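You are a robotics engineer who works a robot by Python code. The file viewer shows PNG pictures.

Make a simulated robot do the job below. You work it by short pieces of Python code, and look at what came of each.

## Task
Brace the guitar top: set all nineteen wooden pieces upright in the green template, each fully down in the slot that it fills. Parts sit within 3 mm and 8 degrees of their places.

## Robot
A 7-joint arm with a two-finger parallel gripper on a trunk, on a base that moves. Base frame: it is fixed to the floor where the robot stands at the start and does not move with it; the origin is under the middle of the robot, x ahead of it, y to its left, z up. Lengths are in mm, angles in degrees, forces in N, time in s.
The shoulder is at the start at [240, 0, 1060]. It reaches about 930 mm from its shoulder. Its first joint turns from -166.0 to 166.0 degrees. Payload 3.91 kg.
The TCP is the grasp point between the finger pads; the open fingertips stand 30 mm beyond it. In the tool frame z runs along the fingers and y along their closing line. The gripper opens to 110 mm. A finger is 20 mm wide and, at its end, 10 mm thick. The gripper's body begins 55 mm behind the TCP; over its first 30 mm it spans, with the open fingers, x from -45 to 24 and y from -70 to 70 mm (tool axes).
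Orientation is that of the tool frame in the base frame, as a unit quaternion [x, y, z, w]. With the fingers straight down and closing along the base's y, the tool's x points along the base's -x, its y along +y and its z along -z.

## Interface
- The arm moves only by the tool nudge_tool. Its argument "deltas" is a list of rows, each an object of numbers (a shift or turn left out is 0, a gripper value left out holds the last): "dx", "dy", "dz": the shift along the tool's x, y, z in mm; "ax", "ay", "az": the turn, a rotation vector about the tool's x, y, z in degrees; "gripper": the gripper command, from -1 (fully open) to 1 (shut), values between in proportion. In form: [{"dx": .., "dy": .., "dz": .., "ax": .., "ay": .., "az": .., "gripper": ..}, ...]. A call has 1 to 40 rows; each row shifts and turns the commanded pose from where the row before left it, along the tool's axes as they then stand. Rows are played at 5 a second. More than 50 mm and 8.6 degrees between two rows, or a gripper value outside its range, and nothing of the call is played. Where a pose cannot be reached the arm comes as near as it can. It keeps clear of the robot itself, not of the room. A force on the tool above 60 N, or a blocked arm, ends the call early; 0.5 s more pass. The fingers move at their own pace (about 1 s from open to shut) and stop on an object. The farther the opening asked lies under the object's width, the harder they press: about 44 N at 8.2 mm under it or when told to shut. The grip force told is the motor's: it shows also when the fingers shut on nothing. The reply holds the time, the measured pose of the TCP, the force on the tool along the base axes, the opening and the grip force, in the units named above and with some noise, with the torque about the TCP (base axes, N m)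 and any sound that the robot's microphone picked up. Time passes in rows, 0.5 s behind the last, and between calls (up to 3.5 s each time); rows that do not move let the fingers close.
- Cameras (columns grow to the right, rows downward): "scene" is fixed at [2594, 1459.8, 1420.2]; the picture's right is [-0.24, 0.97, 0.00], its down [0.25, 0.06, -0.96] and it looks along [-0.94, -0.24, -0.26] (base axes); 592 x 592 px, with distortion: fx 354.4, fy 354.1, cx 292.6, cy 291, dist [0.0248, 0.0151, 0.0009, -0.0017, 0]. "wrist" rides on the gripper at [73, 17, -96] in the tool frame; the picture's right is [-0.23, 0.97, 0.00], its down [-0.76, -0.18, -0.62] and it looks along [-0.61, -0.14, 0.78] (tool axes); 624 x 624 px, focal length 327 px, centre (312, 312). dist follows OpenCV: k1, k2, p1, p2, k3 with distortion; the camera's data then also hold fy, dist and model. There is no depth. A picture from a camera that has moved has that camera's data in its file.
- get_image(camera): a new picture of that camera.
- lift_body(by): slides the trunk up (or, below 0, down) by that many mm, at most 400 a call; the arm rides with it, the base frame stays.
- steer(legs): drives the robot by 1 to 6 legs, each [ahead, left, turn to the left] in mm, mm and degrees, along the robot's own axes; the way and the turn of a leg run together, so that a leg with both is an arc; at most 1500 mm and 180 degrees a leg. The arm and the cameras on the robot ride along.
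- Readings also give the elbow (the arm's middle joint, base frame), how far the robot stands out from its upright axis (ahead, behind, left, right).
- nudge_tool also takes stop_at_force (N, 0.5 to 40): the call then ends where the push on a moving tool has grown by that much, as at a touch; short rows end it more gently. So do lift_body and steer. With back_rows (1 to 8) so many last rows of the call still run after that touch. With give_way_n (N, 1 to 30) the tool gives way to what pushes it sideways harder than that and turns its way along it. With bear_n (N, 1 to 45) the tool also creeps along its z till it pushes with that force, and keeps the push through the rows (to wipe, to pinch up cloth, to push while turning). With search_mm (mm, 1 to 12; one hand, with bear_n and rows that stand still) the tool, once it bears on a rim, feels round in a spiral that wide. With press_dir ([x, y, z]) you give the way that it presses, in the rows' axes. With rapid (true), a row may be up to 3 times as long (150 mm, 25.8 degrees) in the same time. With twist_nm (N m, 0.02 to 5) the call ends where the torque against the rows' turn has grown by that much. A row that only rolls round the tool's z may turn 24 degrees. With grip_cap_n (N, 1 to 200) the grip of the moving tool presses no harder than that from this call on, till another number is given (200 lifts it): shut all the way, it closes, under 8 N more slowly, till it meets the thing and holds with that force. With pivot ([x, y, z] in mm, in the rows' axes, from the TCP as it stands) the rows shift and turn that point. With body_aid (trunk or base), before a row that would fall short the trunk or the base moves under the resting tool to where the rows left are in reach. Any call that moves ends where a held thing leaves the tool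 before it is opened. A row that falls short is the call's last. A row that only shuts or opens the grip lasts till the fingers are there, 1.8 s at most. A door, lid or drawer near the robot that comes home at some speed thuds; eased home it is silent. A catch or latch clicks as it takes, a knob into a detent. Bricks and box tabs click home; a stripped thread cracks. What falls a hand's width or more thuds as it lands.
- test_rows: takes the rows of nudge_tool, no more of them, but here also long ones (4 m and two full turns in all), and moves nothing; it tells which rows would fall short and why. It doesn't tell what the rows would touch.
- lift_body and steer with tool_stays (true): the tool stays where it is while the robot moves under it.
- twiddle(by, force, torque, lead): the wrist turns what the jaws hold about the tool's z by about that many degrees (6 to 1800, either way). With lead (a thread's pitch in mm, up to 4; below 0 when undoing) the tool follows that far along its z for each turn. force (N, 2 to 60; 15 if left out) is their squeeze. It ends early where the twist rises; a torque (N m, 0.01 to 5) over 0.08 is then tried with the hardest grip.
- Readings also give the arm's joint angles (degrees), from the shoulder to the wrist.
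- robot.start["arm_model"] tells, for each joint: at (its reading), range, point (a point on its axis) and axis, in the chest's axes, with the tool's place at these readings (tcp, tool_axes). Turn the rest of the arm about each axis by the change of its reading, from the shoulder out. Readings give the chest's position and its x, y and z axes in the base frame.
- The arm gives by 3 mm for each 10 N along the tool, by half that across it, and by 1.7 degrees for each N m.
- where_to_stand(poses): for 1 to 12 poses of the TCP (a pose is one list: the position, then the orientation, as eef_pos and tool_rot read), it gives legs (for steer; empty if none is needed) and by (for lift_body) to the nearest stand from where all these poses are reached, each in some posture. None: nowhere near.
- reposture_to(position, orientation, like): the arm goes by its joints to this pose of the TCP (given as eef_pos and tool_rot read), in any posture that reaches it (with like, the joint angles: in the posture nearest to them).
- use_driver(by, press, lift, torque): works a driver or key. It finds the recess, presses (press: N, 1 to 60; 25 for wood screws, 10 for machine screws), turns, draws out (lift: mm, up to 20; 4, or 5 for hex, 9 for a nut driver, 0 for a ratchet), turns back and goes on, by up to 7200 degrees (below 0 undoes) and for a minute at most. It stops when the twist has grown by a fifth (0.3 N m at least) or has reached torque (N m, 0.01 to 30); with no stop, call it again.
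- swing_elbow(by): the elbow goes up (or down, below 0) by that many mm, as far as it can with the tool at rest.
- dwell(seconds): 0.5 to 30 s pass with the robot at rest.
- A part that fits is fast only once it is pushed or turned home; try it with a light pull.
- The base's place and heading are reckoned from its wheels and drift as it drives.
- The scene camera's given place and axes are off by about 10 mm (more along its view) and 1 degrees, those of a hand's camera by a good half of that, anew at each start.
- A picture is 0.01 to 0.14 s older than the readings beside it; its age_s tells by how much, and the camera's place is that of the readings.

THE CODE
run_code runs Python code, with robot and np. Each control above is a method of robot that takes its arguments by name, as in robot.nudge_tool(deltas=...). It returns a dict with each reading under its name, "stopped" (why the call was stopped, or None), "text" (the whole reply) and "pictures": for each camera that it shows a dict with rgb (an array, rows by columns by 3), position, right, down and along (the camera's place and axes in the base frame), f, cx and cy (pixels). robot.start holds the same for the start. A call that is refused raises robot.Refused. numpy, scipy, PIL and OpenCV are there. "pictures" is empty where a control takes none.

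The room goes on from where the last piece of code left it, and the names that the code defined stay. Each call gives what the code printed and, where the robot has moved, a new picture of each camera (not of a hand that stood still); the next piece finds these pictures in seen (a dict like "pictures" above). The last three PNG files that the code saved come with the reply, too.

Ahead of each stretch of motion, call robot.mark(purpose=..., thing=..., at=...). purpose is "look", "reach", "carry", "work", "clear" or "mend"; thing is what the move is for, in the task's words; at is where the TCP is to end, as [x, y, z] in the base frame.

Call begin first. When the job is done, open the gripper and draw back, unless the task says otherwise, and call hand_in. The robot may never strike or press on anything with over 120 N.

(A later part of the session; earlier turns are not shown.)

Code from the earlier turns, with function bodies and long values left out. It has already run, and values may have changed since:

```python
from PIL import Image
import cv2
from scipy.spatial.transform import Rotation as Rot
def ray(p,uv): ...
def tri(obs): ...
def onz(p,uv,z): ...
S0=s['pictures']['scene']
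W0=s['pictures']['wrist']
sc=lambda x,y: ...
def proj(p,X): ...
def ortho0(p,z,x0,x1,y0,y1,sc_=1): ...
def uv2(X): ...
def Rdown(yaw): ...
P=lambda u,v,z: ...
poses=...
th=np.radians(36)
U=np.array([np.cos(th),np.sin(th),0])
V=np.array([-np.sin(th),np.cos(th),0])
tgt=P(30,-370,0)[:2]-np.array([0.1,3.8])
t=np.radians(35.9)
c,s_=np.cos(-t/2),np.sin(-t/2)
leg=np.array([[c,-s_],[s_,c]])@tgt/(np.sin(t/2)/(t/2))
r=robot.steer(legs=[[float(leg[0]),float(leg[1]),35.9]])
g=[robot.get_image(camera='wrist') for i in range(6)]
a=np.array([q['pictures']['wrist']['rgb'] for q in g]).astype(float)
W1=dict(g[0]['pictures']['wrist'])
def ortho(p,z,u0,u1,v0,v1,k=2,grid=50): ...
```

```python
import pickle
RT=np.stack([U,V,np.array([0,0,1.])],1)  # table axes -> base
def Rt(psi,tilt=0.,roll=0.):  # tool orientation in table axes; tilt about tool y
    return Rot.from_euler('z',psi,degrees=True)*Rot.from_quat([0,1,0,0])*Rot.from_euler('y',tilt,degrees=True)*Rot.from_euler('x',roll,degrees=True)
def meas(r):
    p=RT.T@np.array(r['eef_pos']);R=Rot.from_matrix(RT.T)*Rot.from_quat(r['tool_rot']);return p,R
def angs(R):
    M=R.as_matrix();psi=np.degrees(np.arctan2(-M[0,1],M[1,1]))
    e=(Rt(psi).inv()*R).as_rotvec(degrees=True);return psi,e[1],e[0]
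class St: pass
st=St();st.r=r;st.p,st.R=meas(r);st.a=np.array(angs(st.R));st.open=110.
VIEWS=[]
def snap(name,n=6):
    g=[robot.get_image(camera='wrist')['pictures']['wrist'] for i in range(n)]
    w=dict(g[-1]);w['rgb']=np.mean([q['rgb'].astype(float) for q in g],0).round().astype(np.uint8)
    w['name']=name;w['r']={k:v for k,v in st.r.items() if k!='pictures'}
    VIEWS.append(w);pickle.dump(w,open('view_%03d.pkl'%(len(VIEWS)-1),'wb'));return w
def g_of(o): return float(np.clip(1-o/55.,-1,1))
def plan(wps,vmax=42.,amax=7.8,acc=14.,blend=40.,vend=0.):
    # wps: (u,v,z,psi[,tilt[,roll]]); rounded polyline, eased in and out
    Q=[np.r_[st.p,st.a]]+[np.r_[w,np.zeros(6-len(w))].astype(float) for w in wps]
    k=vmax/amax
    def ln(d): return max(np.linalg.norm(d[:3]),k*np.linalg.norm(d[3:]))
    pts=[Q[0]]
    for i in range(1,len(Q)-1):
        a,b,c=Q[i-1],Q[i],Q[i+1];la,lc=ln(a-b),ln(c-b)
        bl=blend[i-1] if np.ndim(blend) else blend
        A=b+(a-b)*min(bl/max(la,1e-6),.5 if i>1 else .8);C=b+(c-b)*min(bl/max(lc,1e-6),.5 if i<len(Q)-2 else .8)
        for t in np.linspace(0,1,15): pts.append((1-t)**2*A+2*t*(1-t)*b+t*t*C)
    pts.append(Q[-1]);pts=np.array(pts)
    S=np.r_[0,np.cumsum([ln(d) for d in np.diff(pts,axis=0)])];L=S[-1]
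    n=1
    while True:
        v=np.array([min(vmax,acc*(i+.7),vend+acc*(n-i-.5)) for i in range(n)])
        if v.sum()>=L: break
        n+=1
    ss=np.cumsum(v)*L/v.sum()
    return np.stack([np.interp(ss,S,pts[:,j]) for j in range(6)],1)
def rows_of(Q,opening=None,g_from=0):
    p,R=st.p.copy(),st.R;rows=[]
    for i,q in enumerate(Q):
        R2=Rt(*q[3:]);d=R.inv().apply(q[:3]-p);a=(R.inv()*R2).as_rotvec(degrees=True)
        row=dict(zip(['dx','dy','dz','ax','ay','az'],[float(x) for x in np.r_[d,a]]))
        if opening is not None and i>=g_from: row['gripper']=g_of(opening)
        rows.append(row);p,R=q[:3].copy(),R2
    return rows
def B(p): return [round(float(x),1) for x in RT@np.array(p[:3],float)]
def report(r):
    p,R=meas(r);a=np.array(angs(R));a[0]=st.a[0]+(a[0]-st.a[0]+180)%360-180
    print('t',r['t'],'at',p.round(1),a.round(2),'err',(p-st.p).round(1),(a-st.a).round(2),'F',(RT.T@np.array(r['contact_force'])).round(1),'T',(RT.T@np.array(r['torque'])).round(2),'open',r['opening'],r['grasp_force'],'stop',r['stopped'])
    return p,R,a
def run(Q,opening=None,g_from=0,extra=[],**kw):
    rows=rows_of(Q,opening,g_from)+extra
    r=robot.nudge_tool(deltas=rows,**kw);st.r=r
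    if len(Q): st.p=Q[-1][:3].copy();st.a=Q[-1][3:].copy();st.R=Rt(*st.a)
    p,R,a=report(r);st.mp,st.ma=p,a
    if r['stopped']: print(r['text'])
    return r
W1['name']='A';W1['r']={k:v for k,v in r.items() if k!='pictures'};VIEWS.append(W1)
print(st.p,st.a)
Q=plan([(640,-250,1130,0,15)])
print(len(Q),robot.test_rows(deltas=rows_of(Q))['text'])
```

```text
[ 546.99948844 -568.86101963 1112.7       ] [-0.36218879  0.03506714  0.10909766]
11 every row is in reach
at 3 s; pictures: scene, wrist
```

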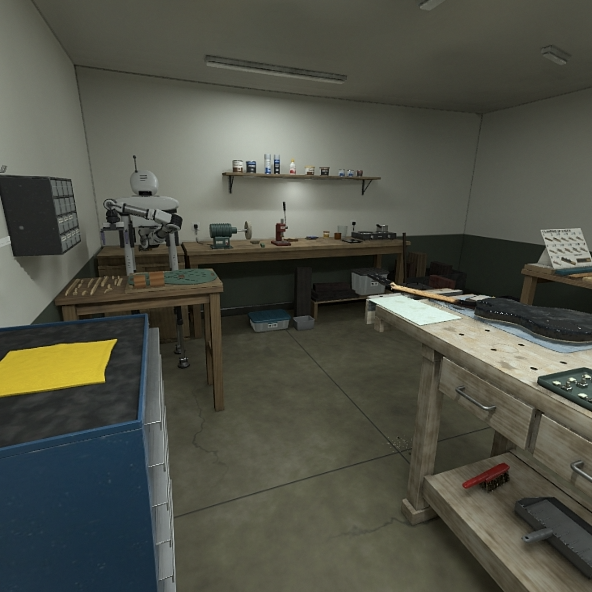

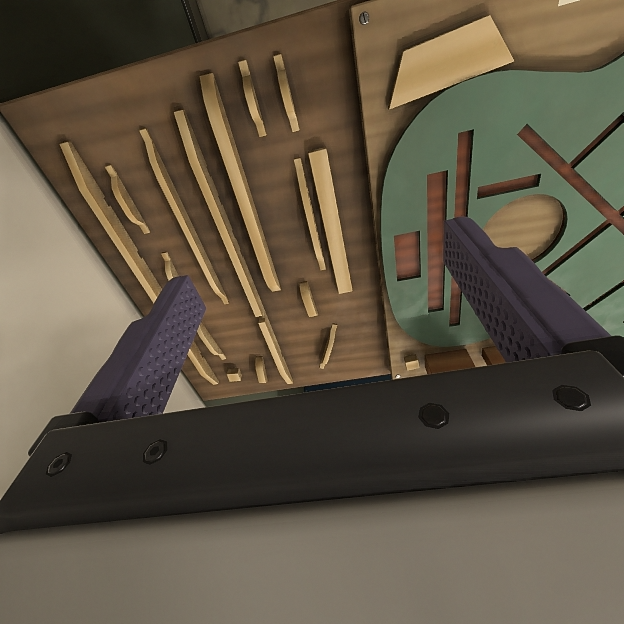

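```python
robot.mark(purpose='look',thing='green template',at=B((640,-250,1130)))
r=run(Q);print(r['text'])
w=snap('B')
Image.fromarray(ortho(w,905,420,900,-580,60,2.2)).save('a.png')
Image.fromarray(w['rgb'][:420]).resize((1872,1260),Image.BICUBIC).save('b.png')
```

```text
t 6.0 at [ 640.6 -247.4 1131.8] [-0.08 14.6  -0.02] err [0.6 2.6 1.8] [-0.08 -0.4  -0.02] F [-0.  -0.2  0.2] T [0.03 0.   0.01] open 110.3 0.0 stop None
t: 6.0
eef_pos: [663.7, 176.4, 1131.8]
tool_rot: [-0.306, 0.944, -0.039, -0.121]
contact_force: [0.1, -0.2, 0.2]
torque: [0.02, 0.02, 0.01]
opening: 110.3
grasp_force: 0.0
joint angles: [-74.3, 116.7, 70.3, 99.3, 50.8, 115.1, 143.5]
elbow: [357.4, 159.9, 1232.3]
joints allow a turn about the tool's z of: [20.0, 0.0]
trunk travel left (down, up): [-575.0, 107.0]
robot x, y, heading: [241.8, -286.3, 35.7]
stands out: [723.0, 340.0, 371.0, 340.0]
chest position: [355.7, -205.1, 1059.3]
chest axes: [[0.8131, 0.5822, 0.0], [-0.5822, 0.8131, 0.0], [0.0, 0.0, 1.0]]
at 6 s; pictures: scene, wrist, a.png, b.png
```

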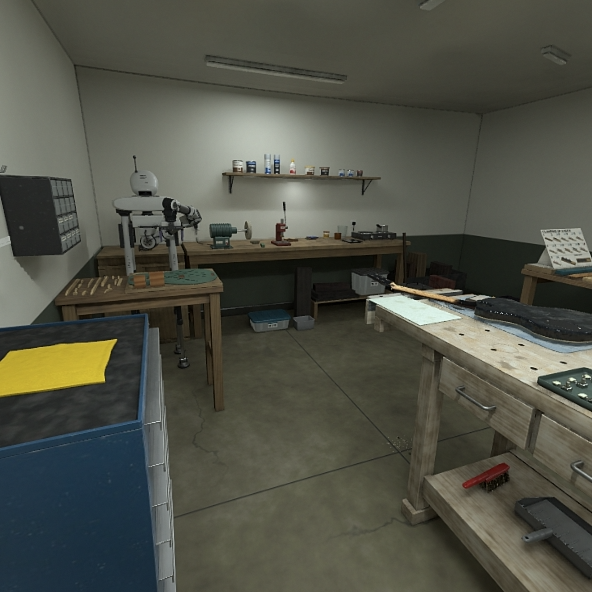

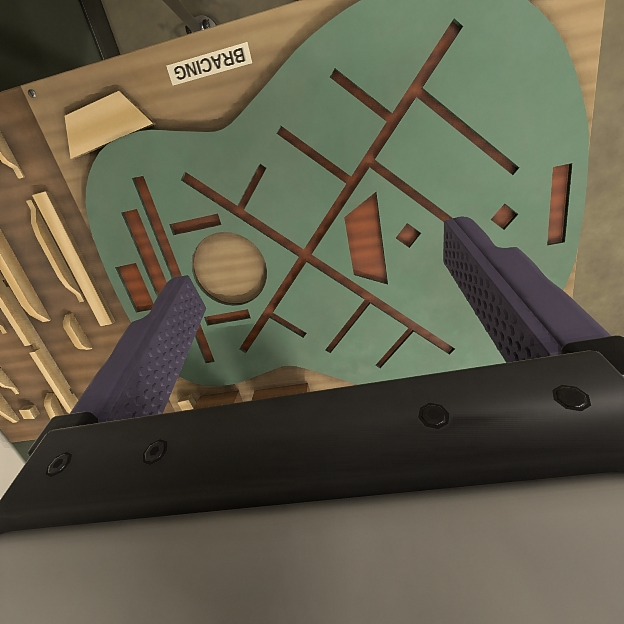

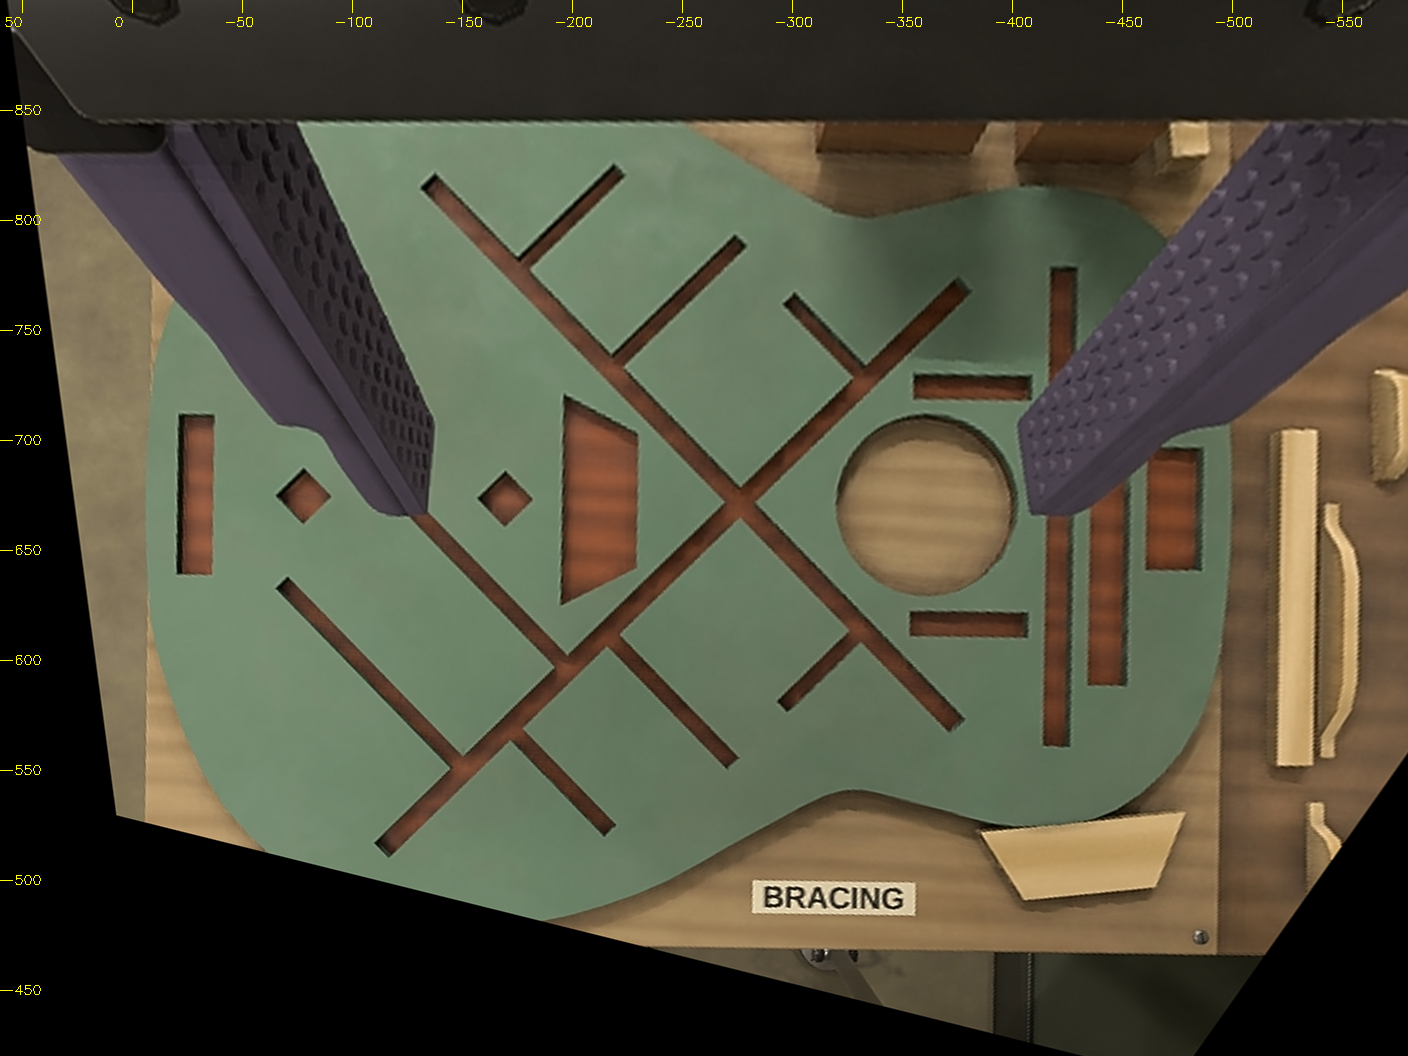

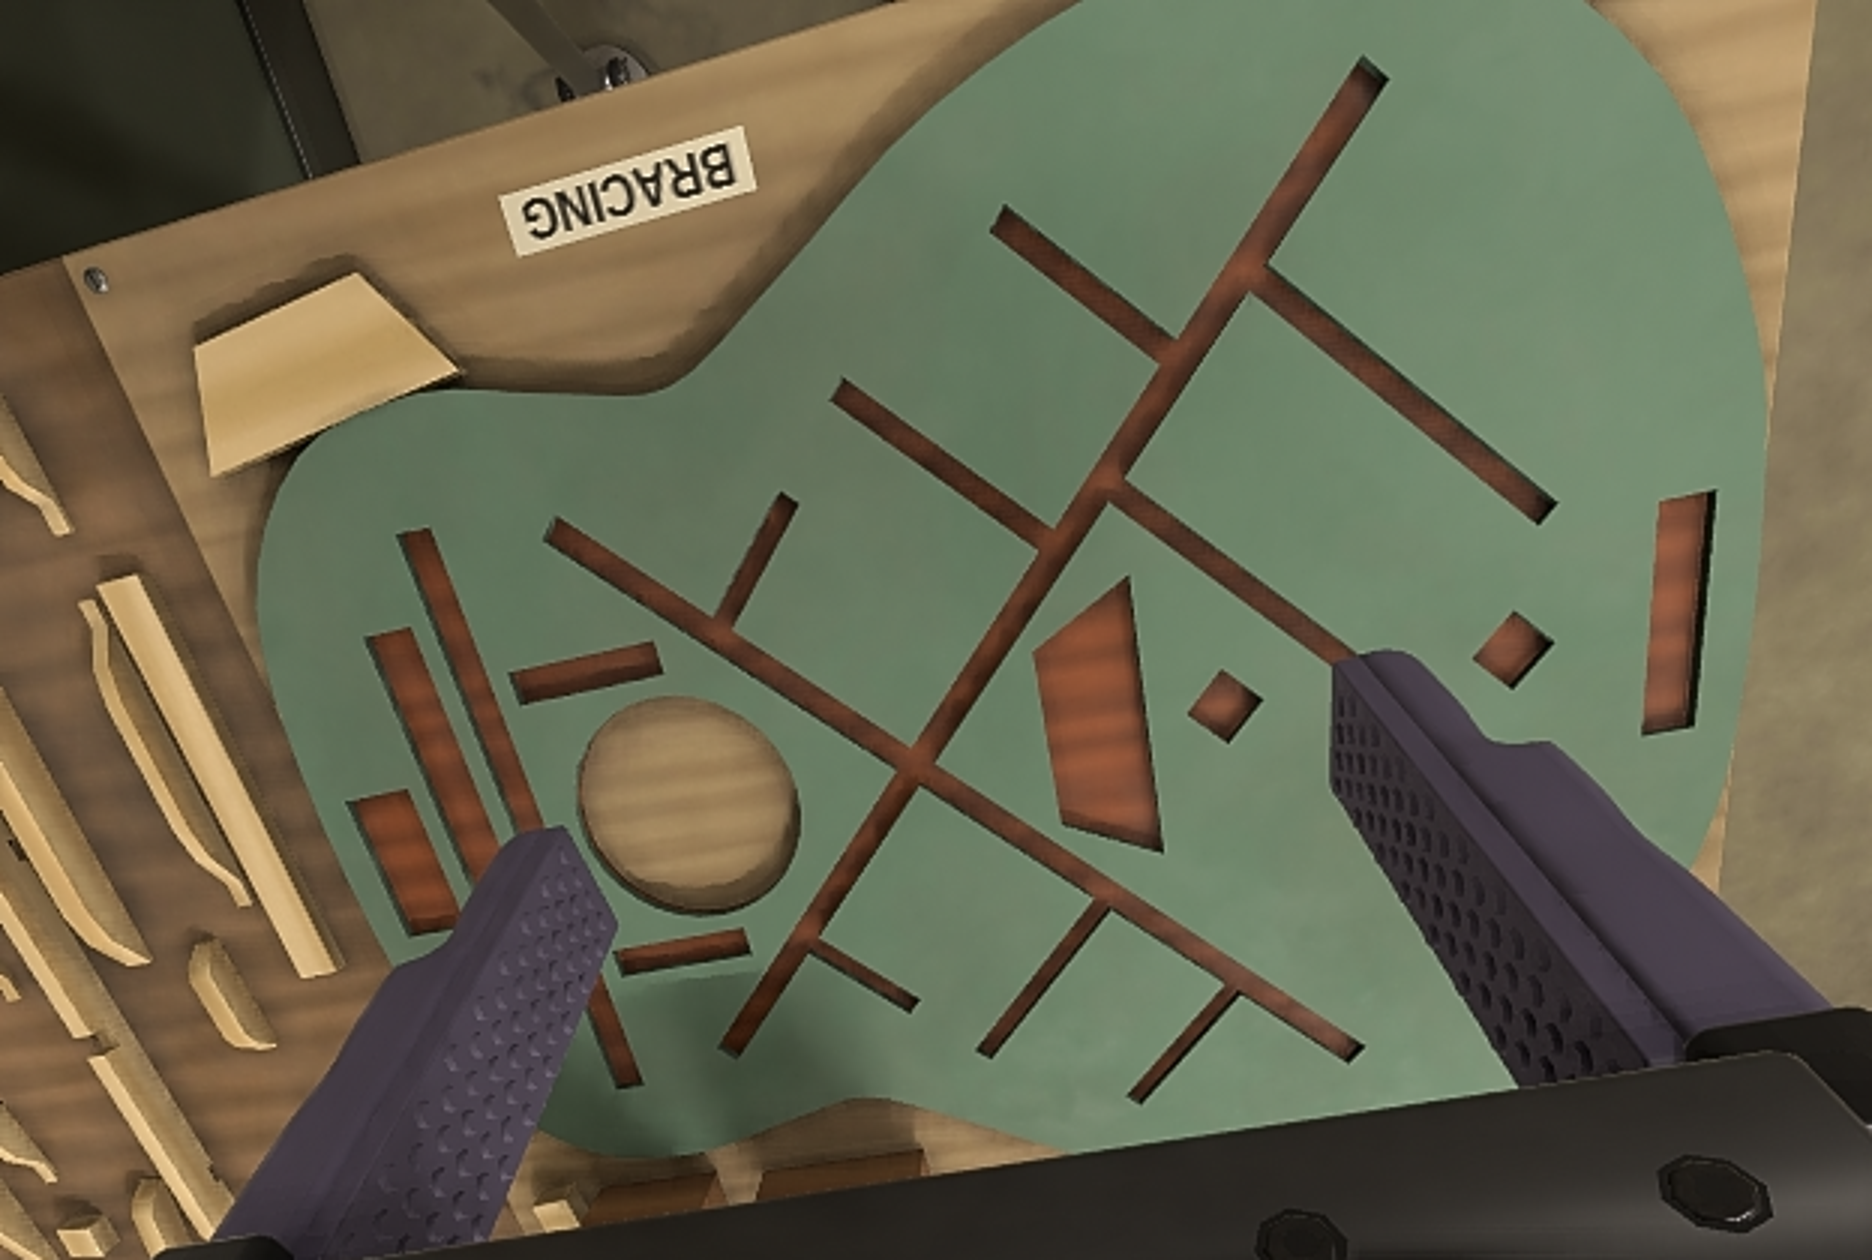

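```python
Q=plan([(740,-400,1080,95,0)])
print(len(Q),robot.test_rows(deltas=rows_of(Q))['text'])
robot.mark(purpose='look',thing='green template',at=B((740,-400,1080)))
r=run(Q);print(r['text'])
w=snap('C')
Image.fromarray(ortho(w,885,420,960,-580,60,2.2)).save('a.png')
Image.fromarray(w['rgb'][:420]).resize((1872,1260),Image.BICUBIC).save('b.png')
```

```text
16 every row is in reach
t 9.7 at [ 739.6 -398.4 1080.7] [95.07  0.16  0.2 ] err [-0.4  1.6  0.7] [0.07 0.16 0.2 ] F [-0.1 -0.1  0.3] T [-0.01 -0.02  0.01] open 110.3 0.1 stop None
t: 9.7
eef_pos: [832.5, 112.4, 1080.7]
tool_rot: [0.91, -0.414, 0.002, -0.001]
contact_force: [0.0, -0.1, 0.3]
torque: [0.0, -0.02, 0.01]
opening: 110.3
grasp_force: 0.1
joint angles: [-51.9, 113.3, 75.9, 98.2, 64.6, 99.4, 33.0]
elbow: [486.1, 180.2, 1212.0]
joints allow a turn about the tool's z of: [140.0, -210.0]
trunk travel left (down, up): [-575.0, 107.0]
robot x, y, heading: [241.8, -286.3, 35.7]
stands out: [785.0, 340.0, 340.0, 340.0]
chest position: [354.7, -206.3, 1061.2]
chest axes: [[0.8131, 0.5822, -0.0001], [-0.5822, 0.8131, 0.0], [0.0, 0.0, 1.0]]
at 10 s; pictures: scene, wrist, a.png, b.png
```

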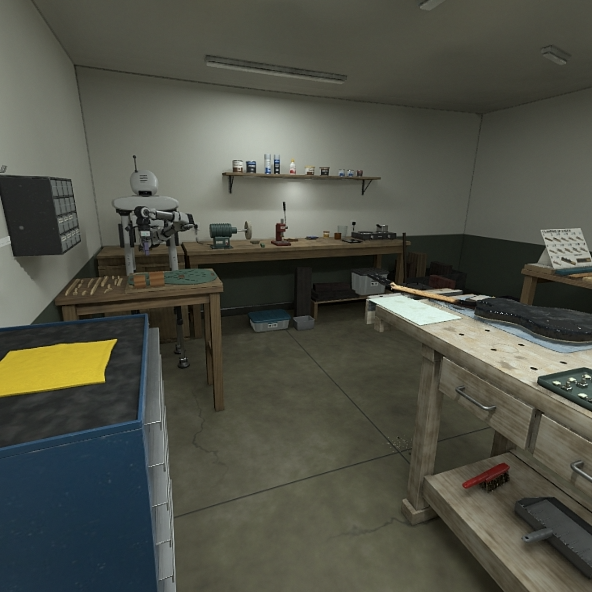

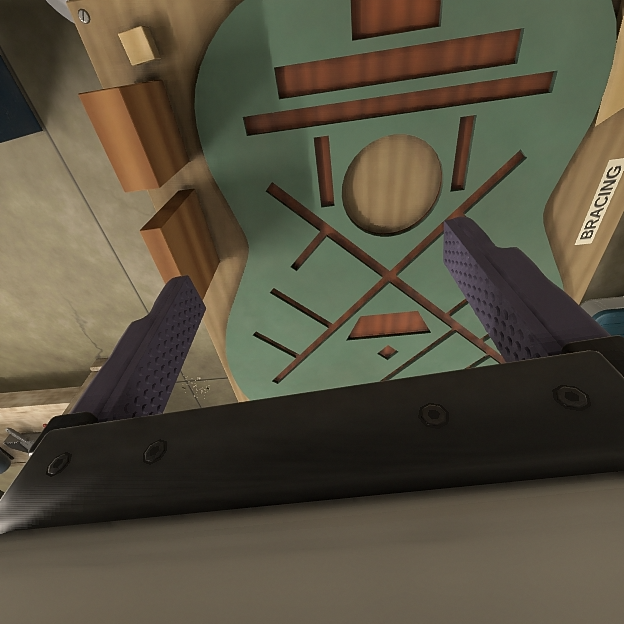

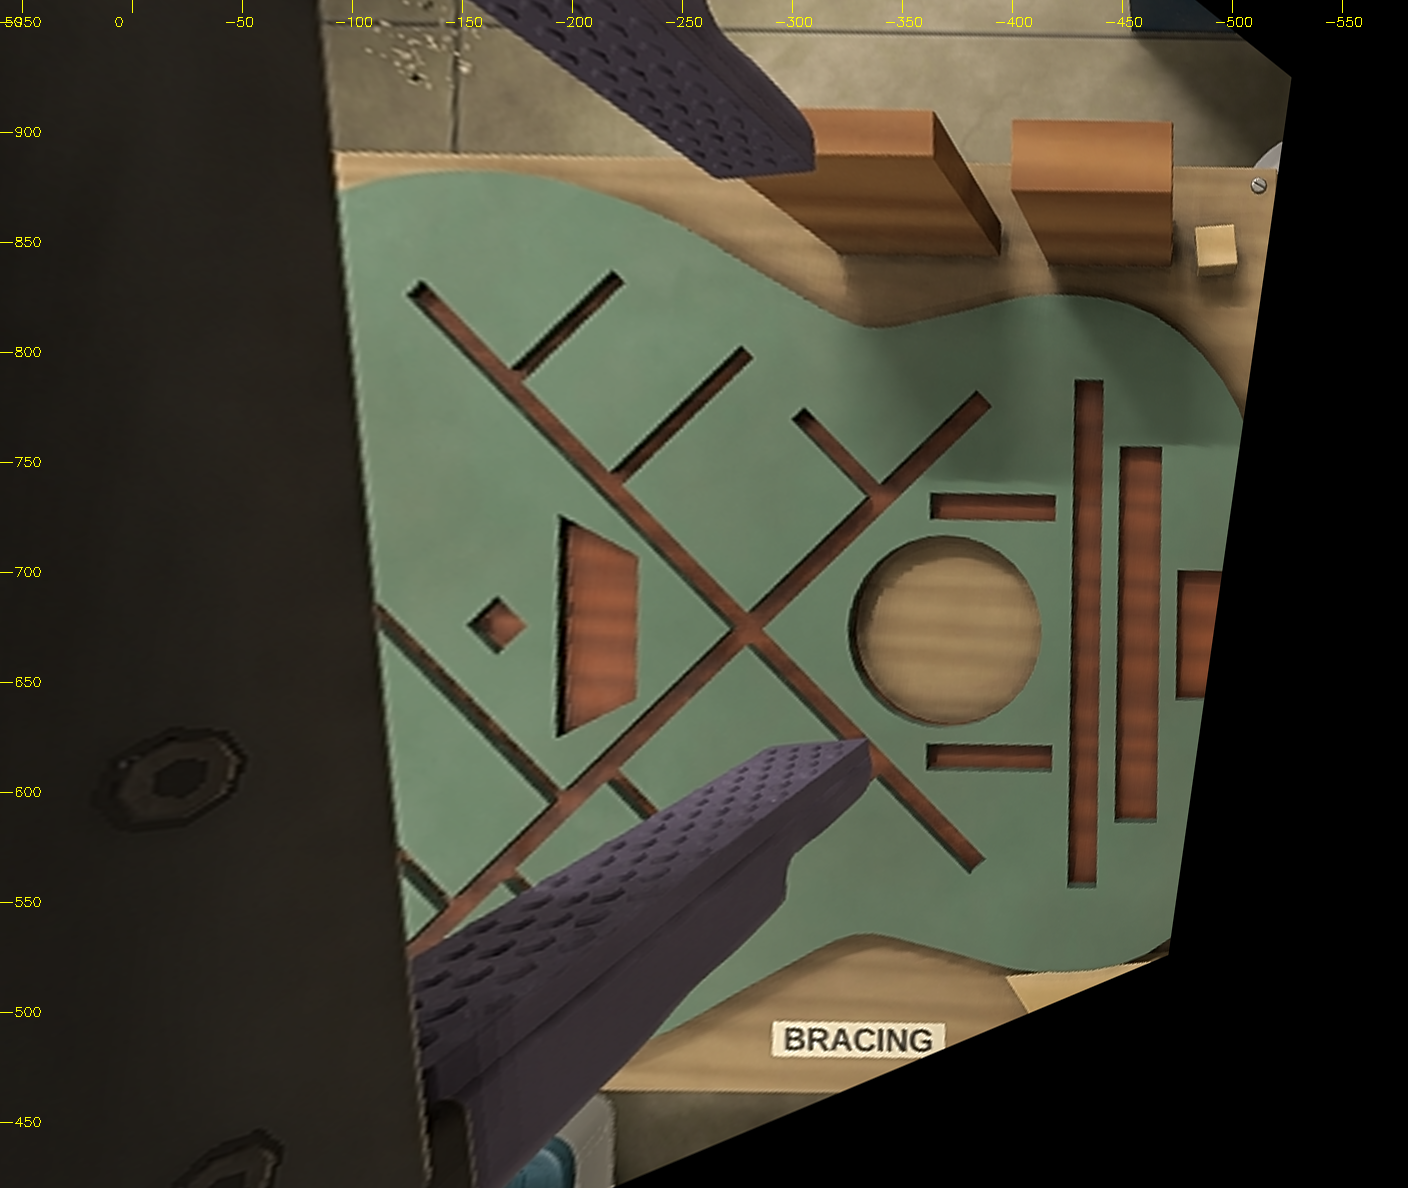

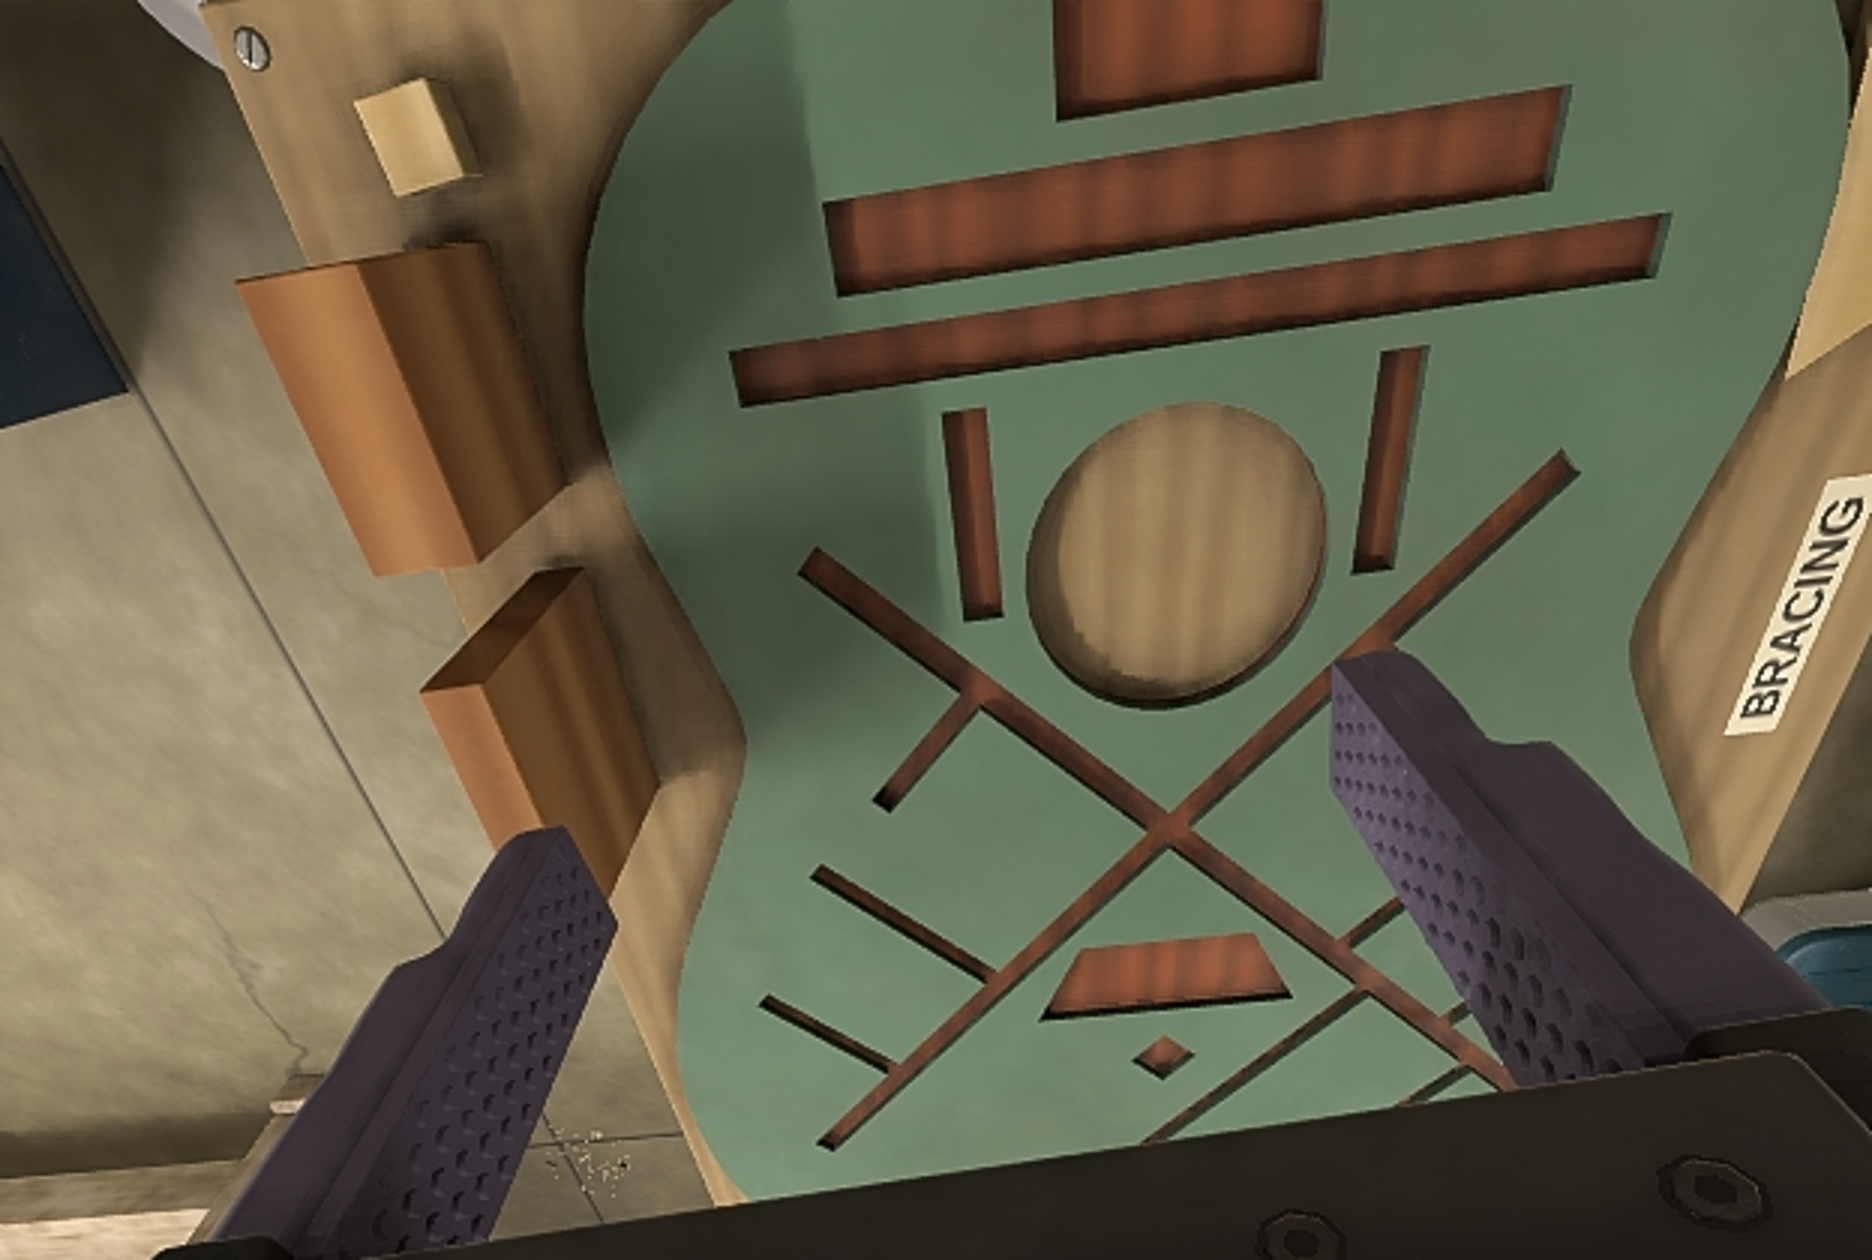

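```python
Q=plan([(745,-620,1030,180,0)])
print(len(Q),robot.test_rows(deltas=rows_of(Q))['text'])
robot.mark(purpose='look',thing='wooden pieces',at=B((745,-620,1030)))
r=run(Q,opening=24);print(r['text'])
w=snap('D')
Image.fromarray(ortho(w,880,430,900,-850,-420,3)).save('a.png')
Image.fromarray(w['rgb'][:420]).resize((1872,1260),Image.BICUBIC).save('b.png')
```

```text
14 every row is in reach
t 12.9 at [ 744.1 -619.  1031.2] [180.11   0.     0.  ] err [-0.9  1.   1.2] [0.11 0.   0.  ] F [ 0.4 -0.   1. ] T [-0.    0.05  0.02] open 23.7 0.1 stop None
t: 12.9
eef_pos: [965.8, -63.4, 1031.2]
tool_rot: [0.951, 0.31, 0.0, 0.0]
contact_force: [0.3, 0.2, 1.0]
torque: [-0.03, 0.04, 0.02]
opening: 23.7
grasp_force: 0.1
joint angles: [-20.4, 110.9, 85.1, 88.4, 69.2, 95.2, -70.4]
elbow: [656.0, 112.2, 1189.9]
joints allow a turn about the tool's z of: [240.0, -100.0]
trunk travel left (down, up): [-575.0, 107.0]
robot x, y, heading: [241.8, -286.3, 35.7]
stands out: [821.0, 340.0, 340.0, 340.0]
chest position: [355.8, -205.9, 1059.5]
chest axes: [[0.8131, 0.5822, -0.0001], [-0.5822, 0.8131, 0.0], [0.0001, 0.0, 1.0]]
at 13 s; pictures: scene, wrist, a.png, b.png
```

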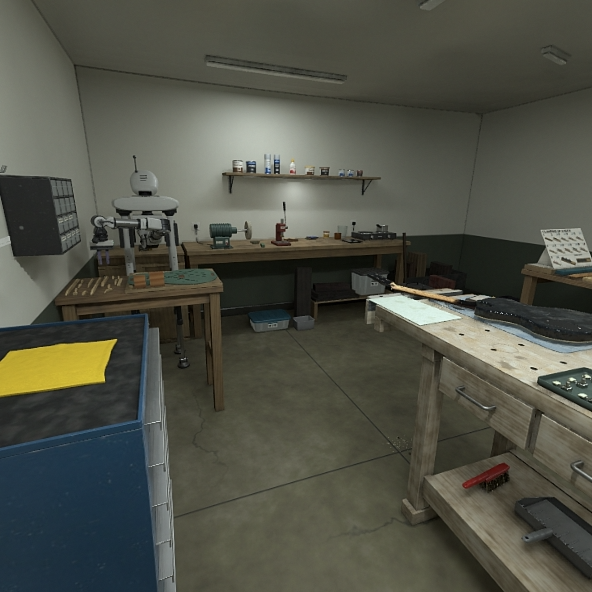

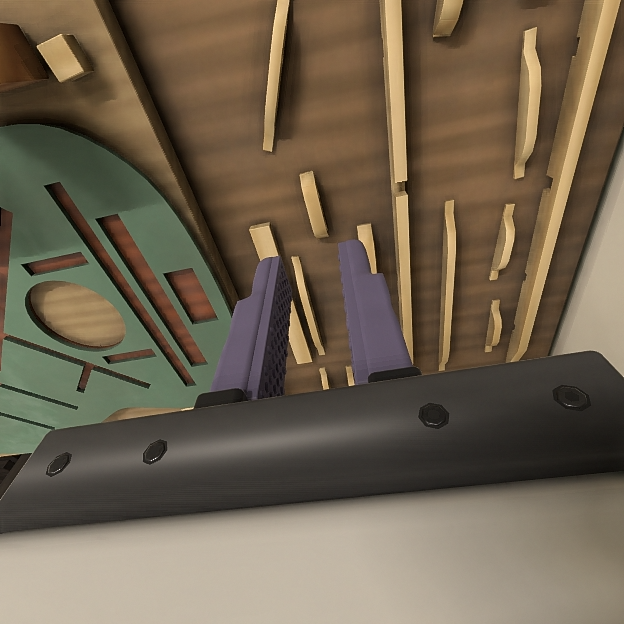

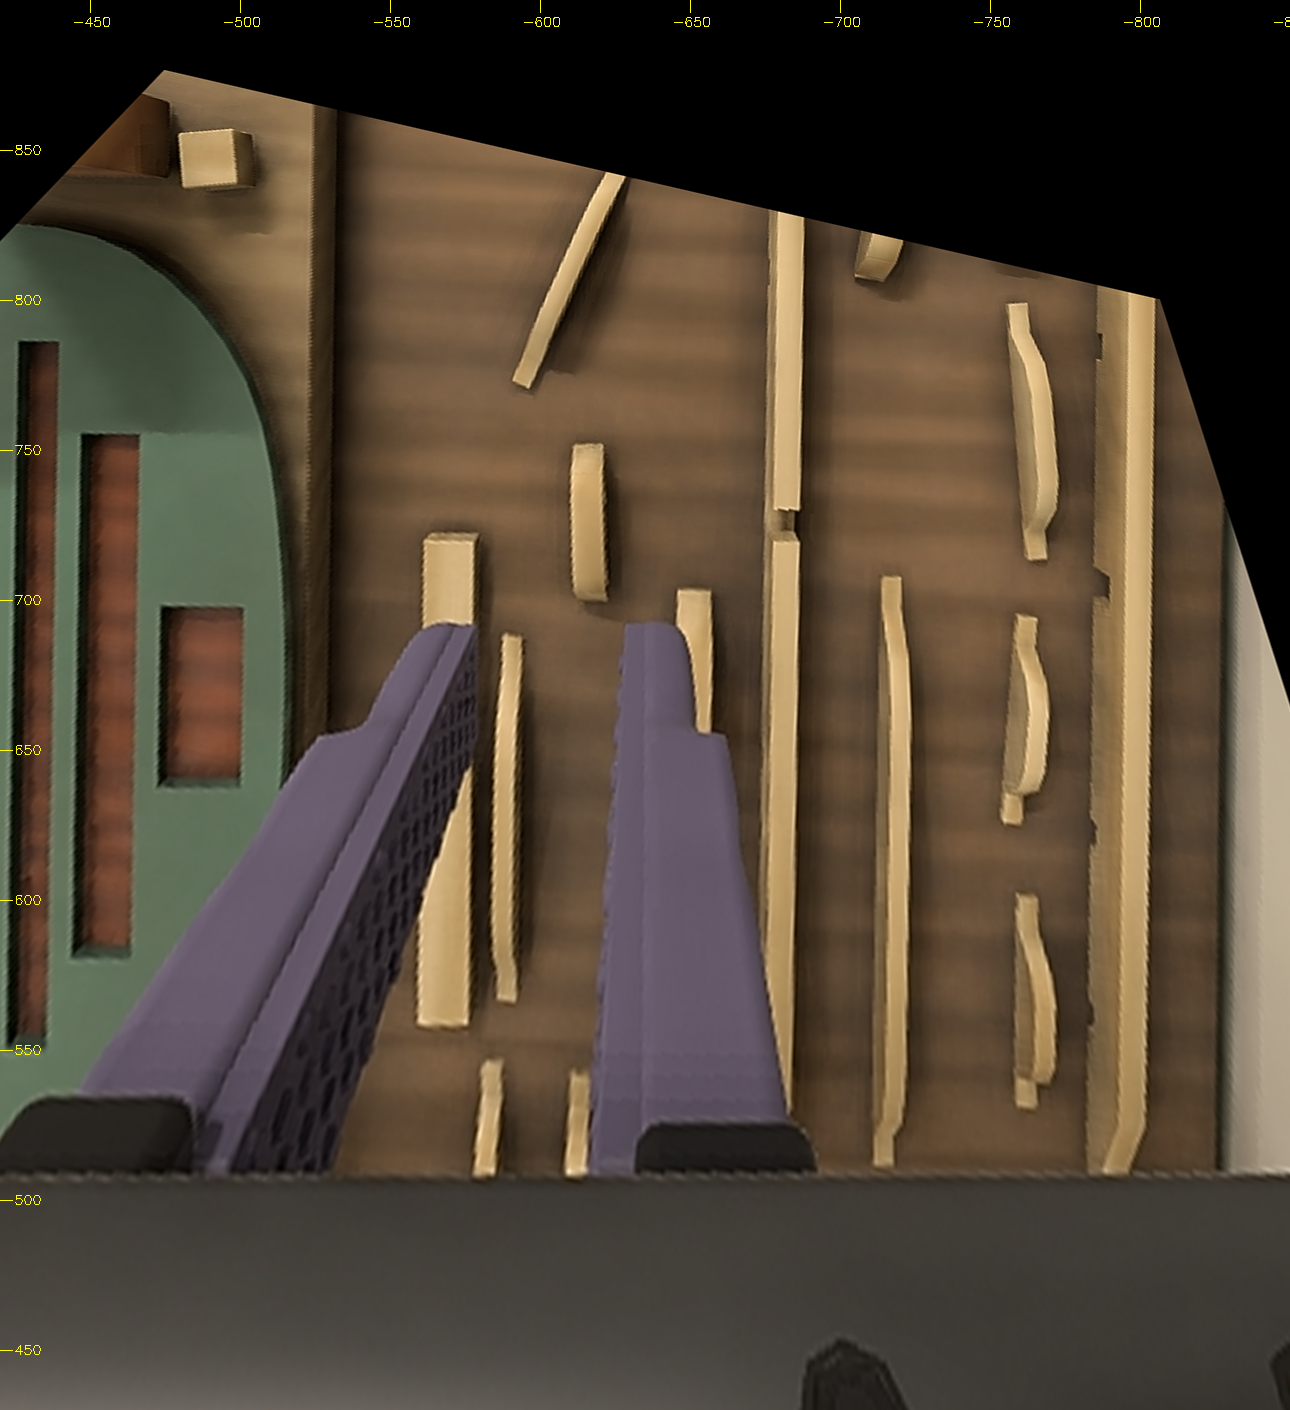

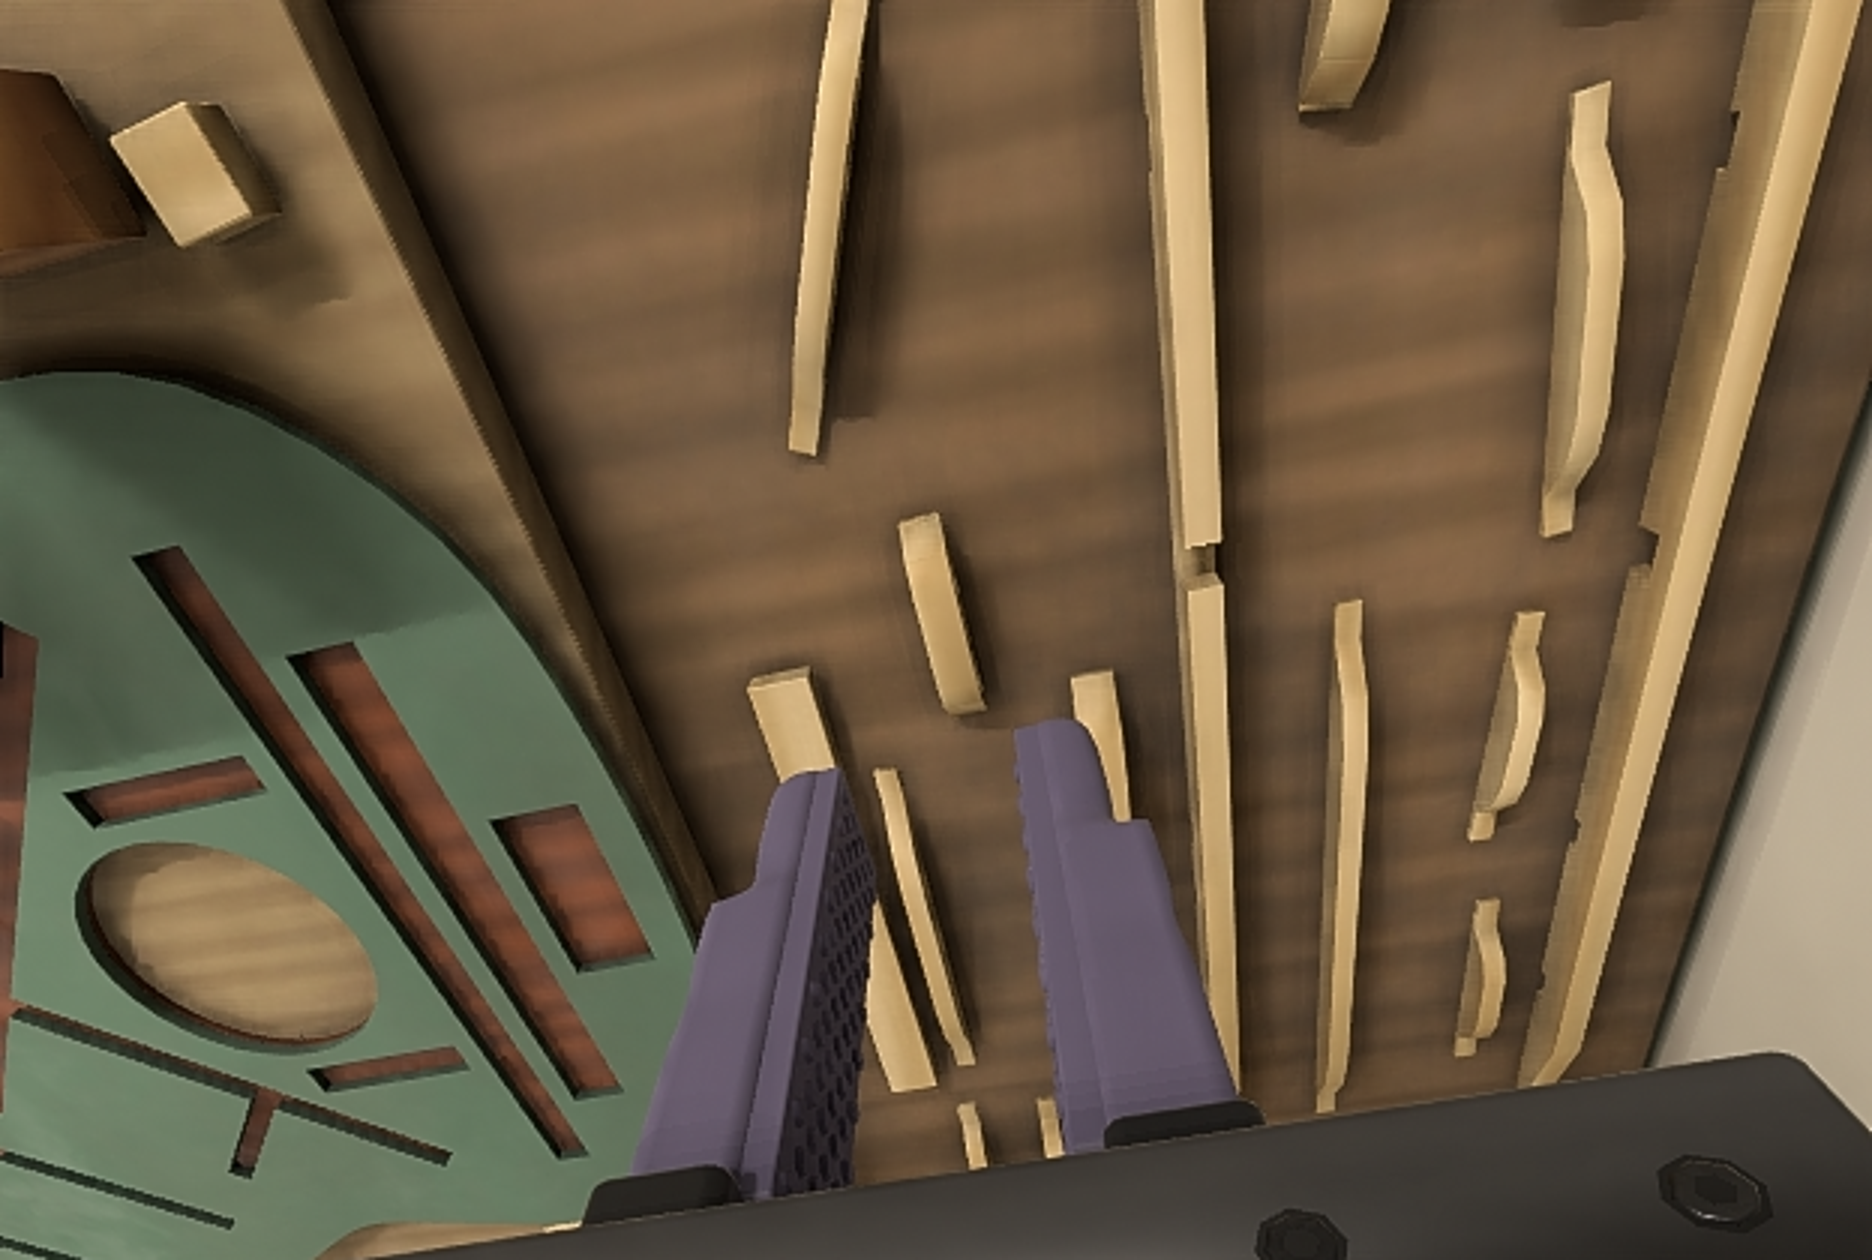

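```python
def camT(w):  # given camera pose in table axes
    M=np.stack([w['right'],w['down'],w['along']],1);u_,_,vt=np.linalg.svd(M);M=u_@vt
    return RT.T@np.array(w['position']),RT.T@M
for w in VIEWS:
    c,M=camT(w);p,R=meas(w['r'])
    print(w['name'],R.inv().apply(c-p).round(2),Rot.from_matrix(R.inv().as_matrix()@M).as_rotvec(degrees=True).round(3),w['age_s'])
print(open('now.json').read()[:1500])
```

```text
A [ 72.94  17.61 -95.69] [-27.552 -34.446  98.751] 0.082
B [ 73.78  17.18 -95.38] [-27.255 -34.516  98.755] 0.091
C [ 73.78  17.45 -95.05] [-27.696 -34.564  98.693] 0.079
D [ 73.31  16.59 -94.8 ] [-27.535 -34.538  98.722] 0.1
{"scene": "pics/045_scene", "wrist": "pics/045_wrist"}
at 13 s; pictures: none, as the robot has not moved
```

```python
wC=VIEWS[2];wB=VIEWS[1];wD=VIEWS[3]
Image.fromarray(wC['rgb'][0:220,420:570]).resize((900,1320),Image.NEAREST).save('a.png')
Image.fromarray(wB['rgb'][130:300,330:500]).resize((1360,1360),Image.NEAREST).save('b.png')
print(wC['rgb'][165,450:478]);
```

```text
[[101 117  95]
 [101 117  94]
 [105 119  97]
 [108 114  95]
 [ 40  32  18]
 [ 55  37  26]
 [ 60  38  27]
 [ 67  43  31]
 [ 72  44  31]
 [ 87  55  38]
 [100  63  44]
 [104  64  45]
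 [102  62  43]
 [ 97  60  41]
 [ 91  57  40]
 [ 80  56  40]
 [ 82  75  59]
 [ 76  83  66]
 [ 80  94  74]
 [104 119  98]
 [100 115  93]
 [100 116  92]
 [100 115  92]
 [100 116  92]
 [100 116  92]
 [100 115  92]
 [100 115  92]
 [100 116  92]]
at 13 s; pictures: a.png, b.png
```

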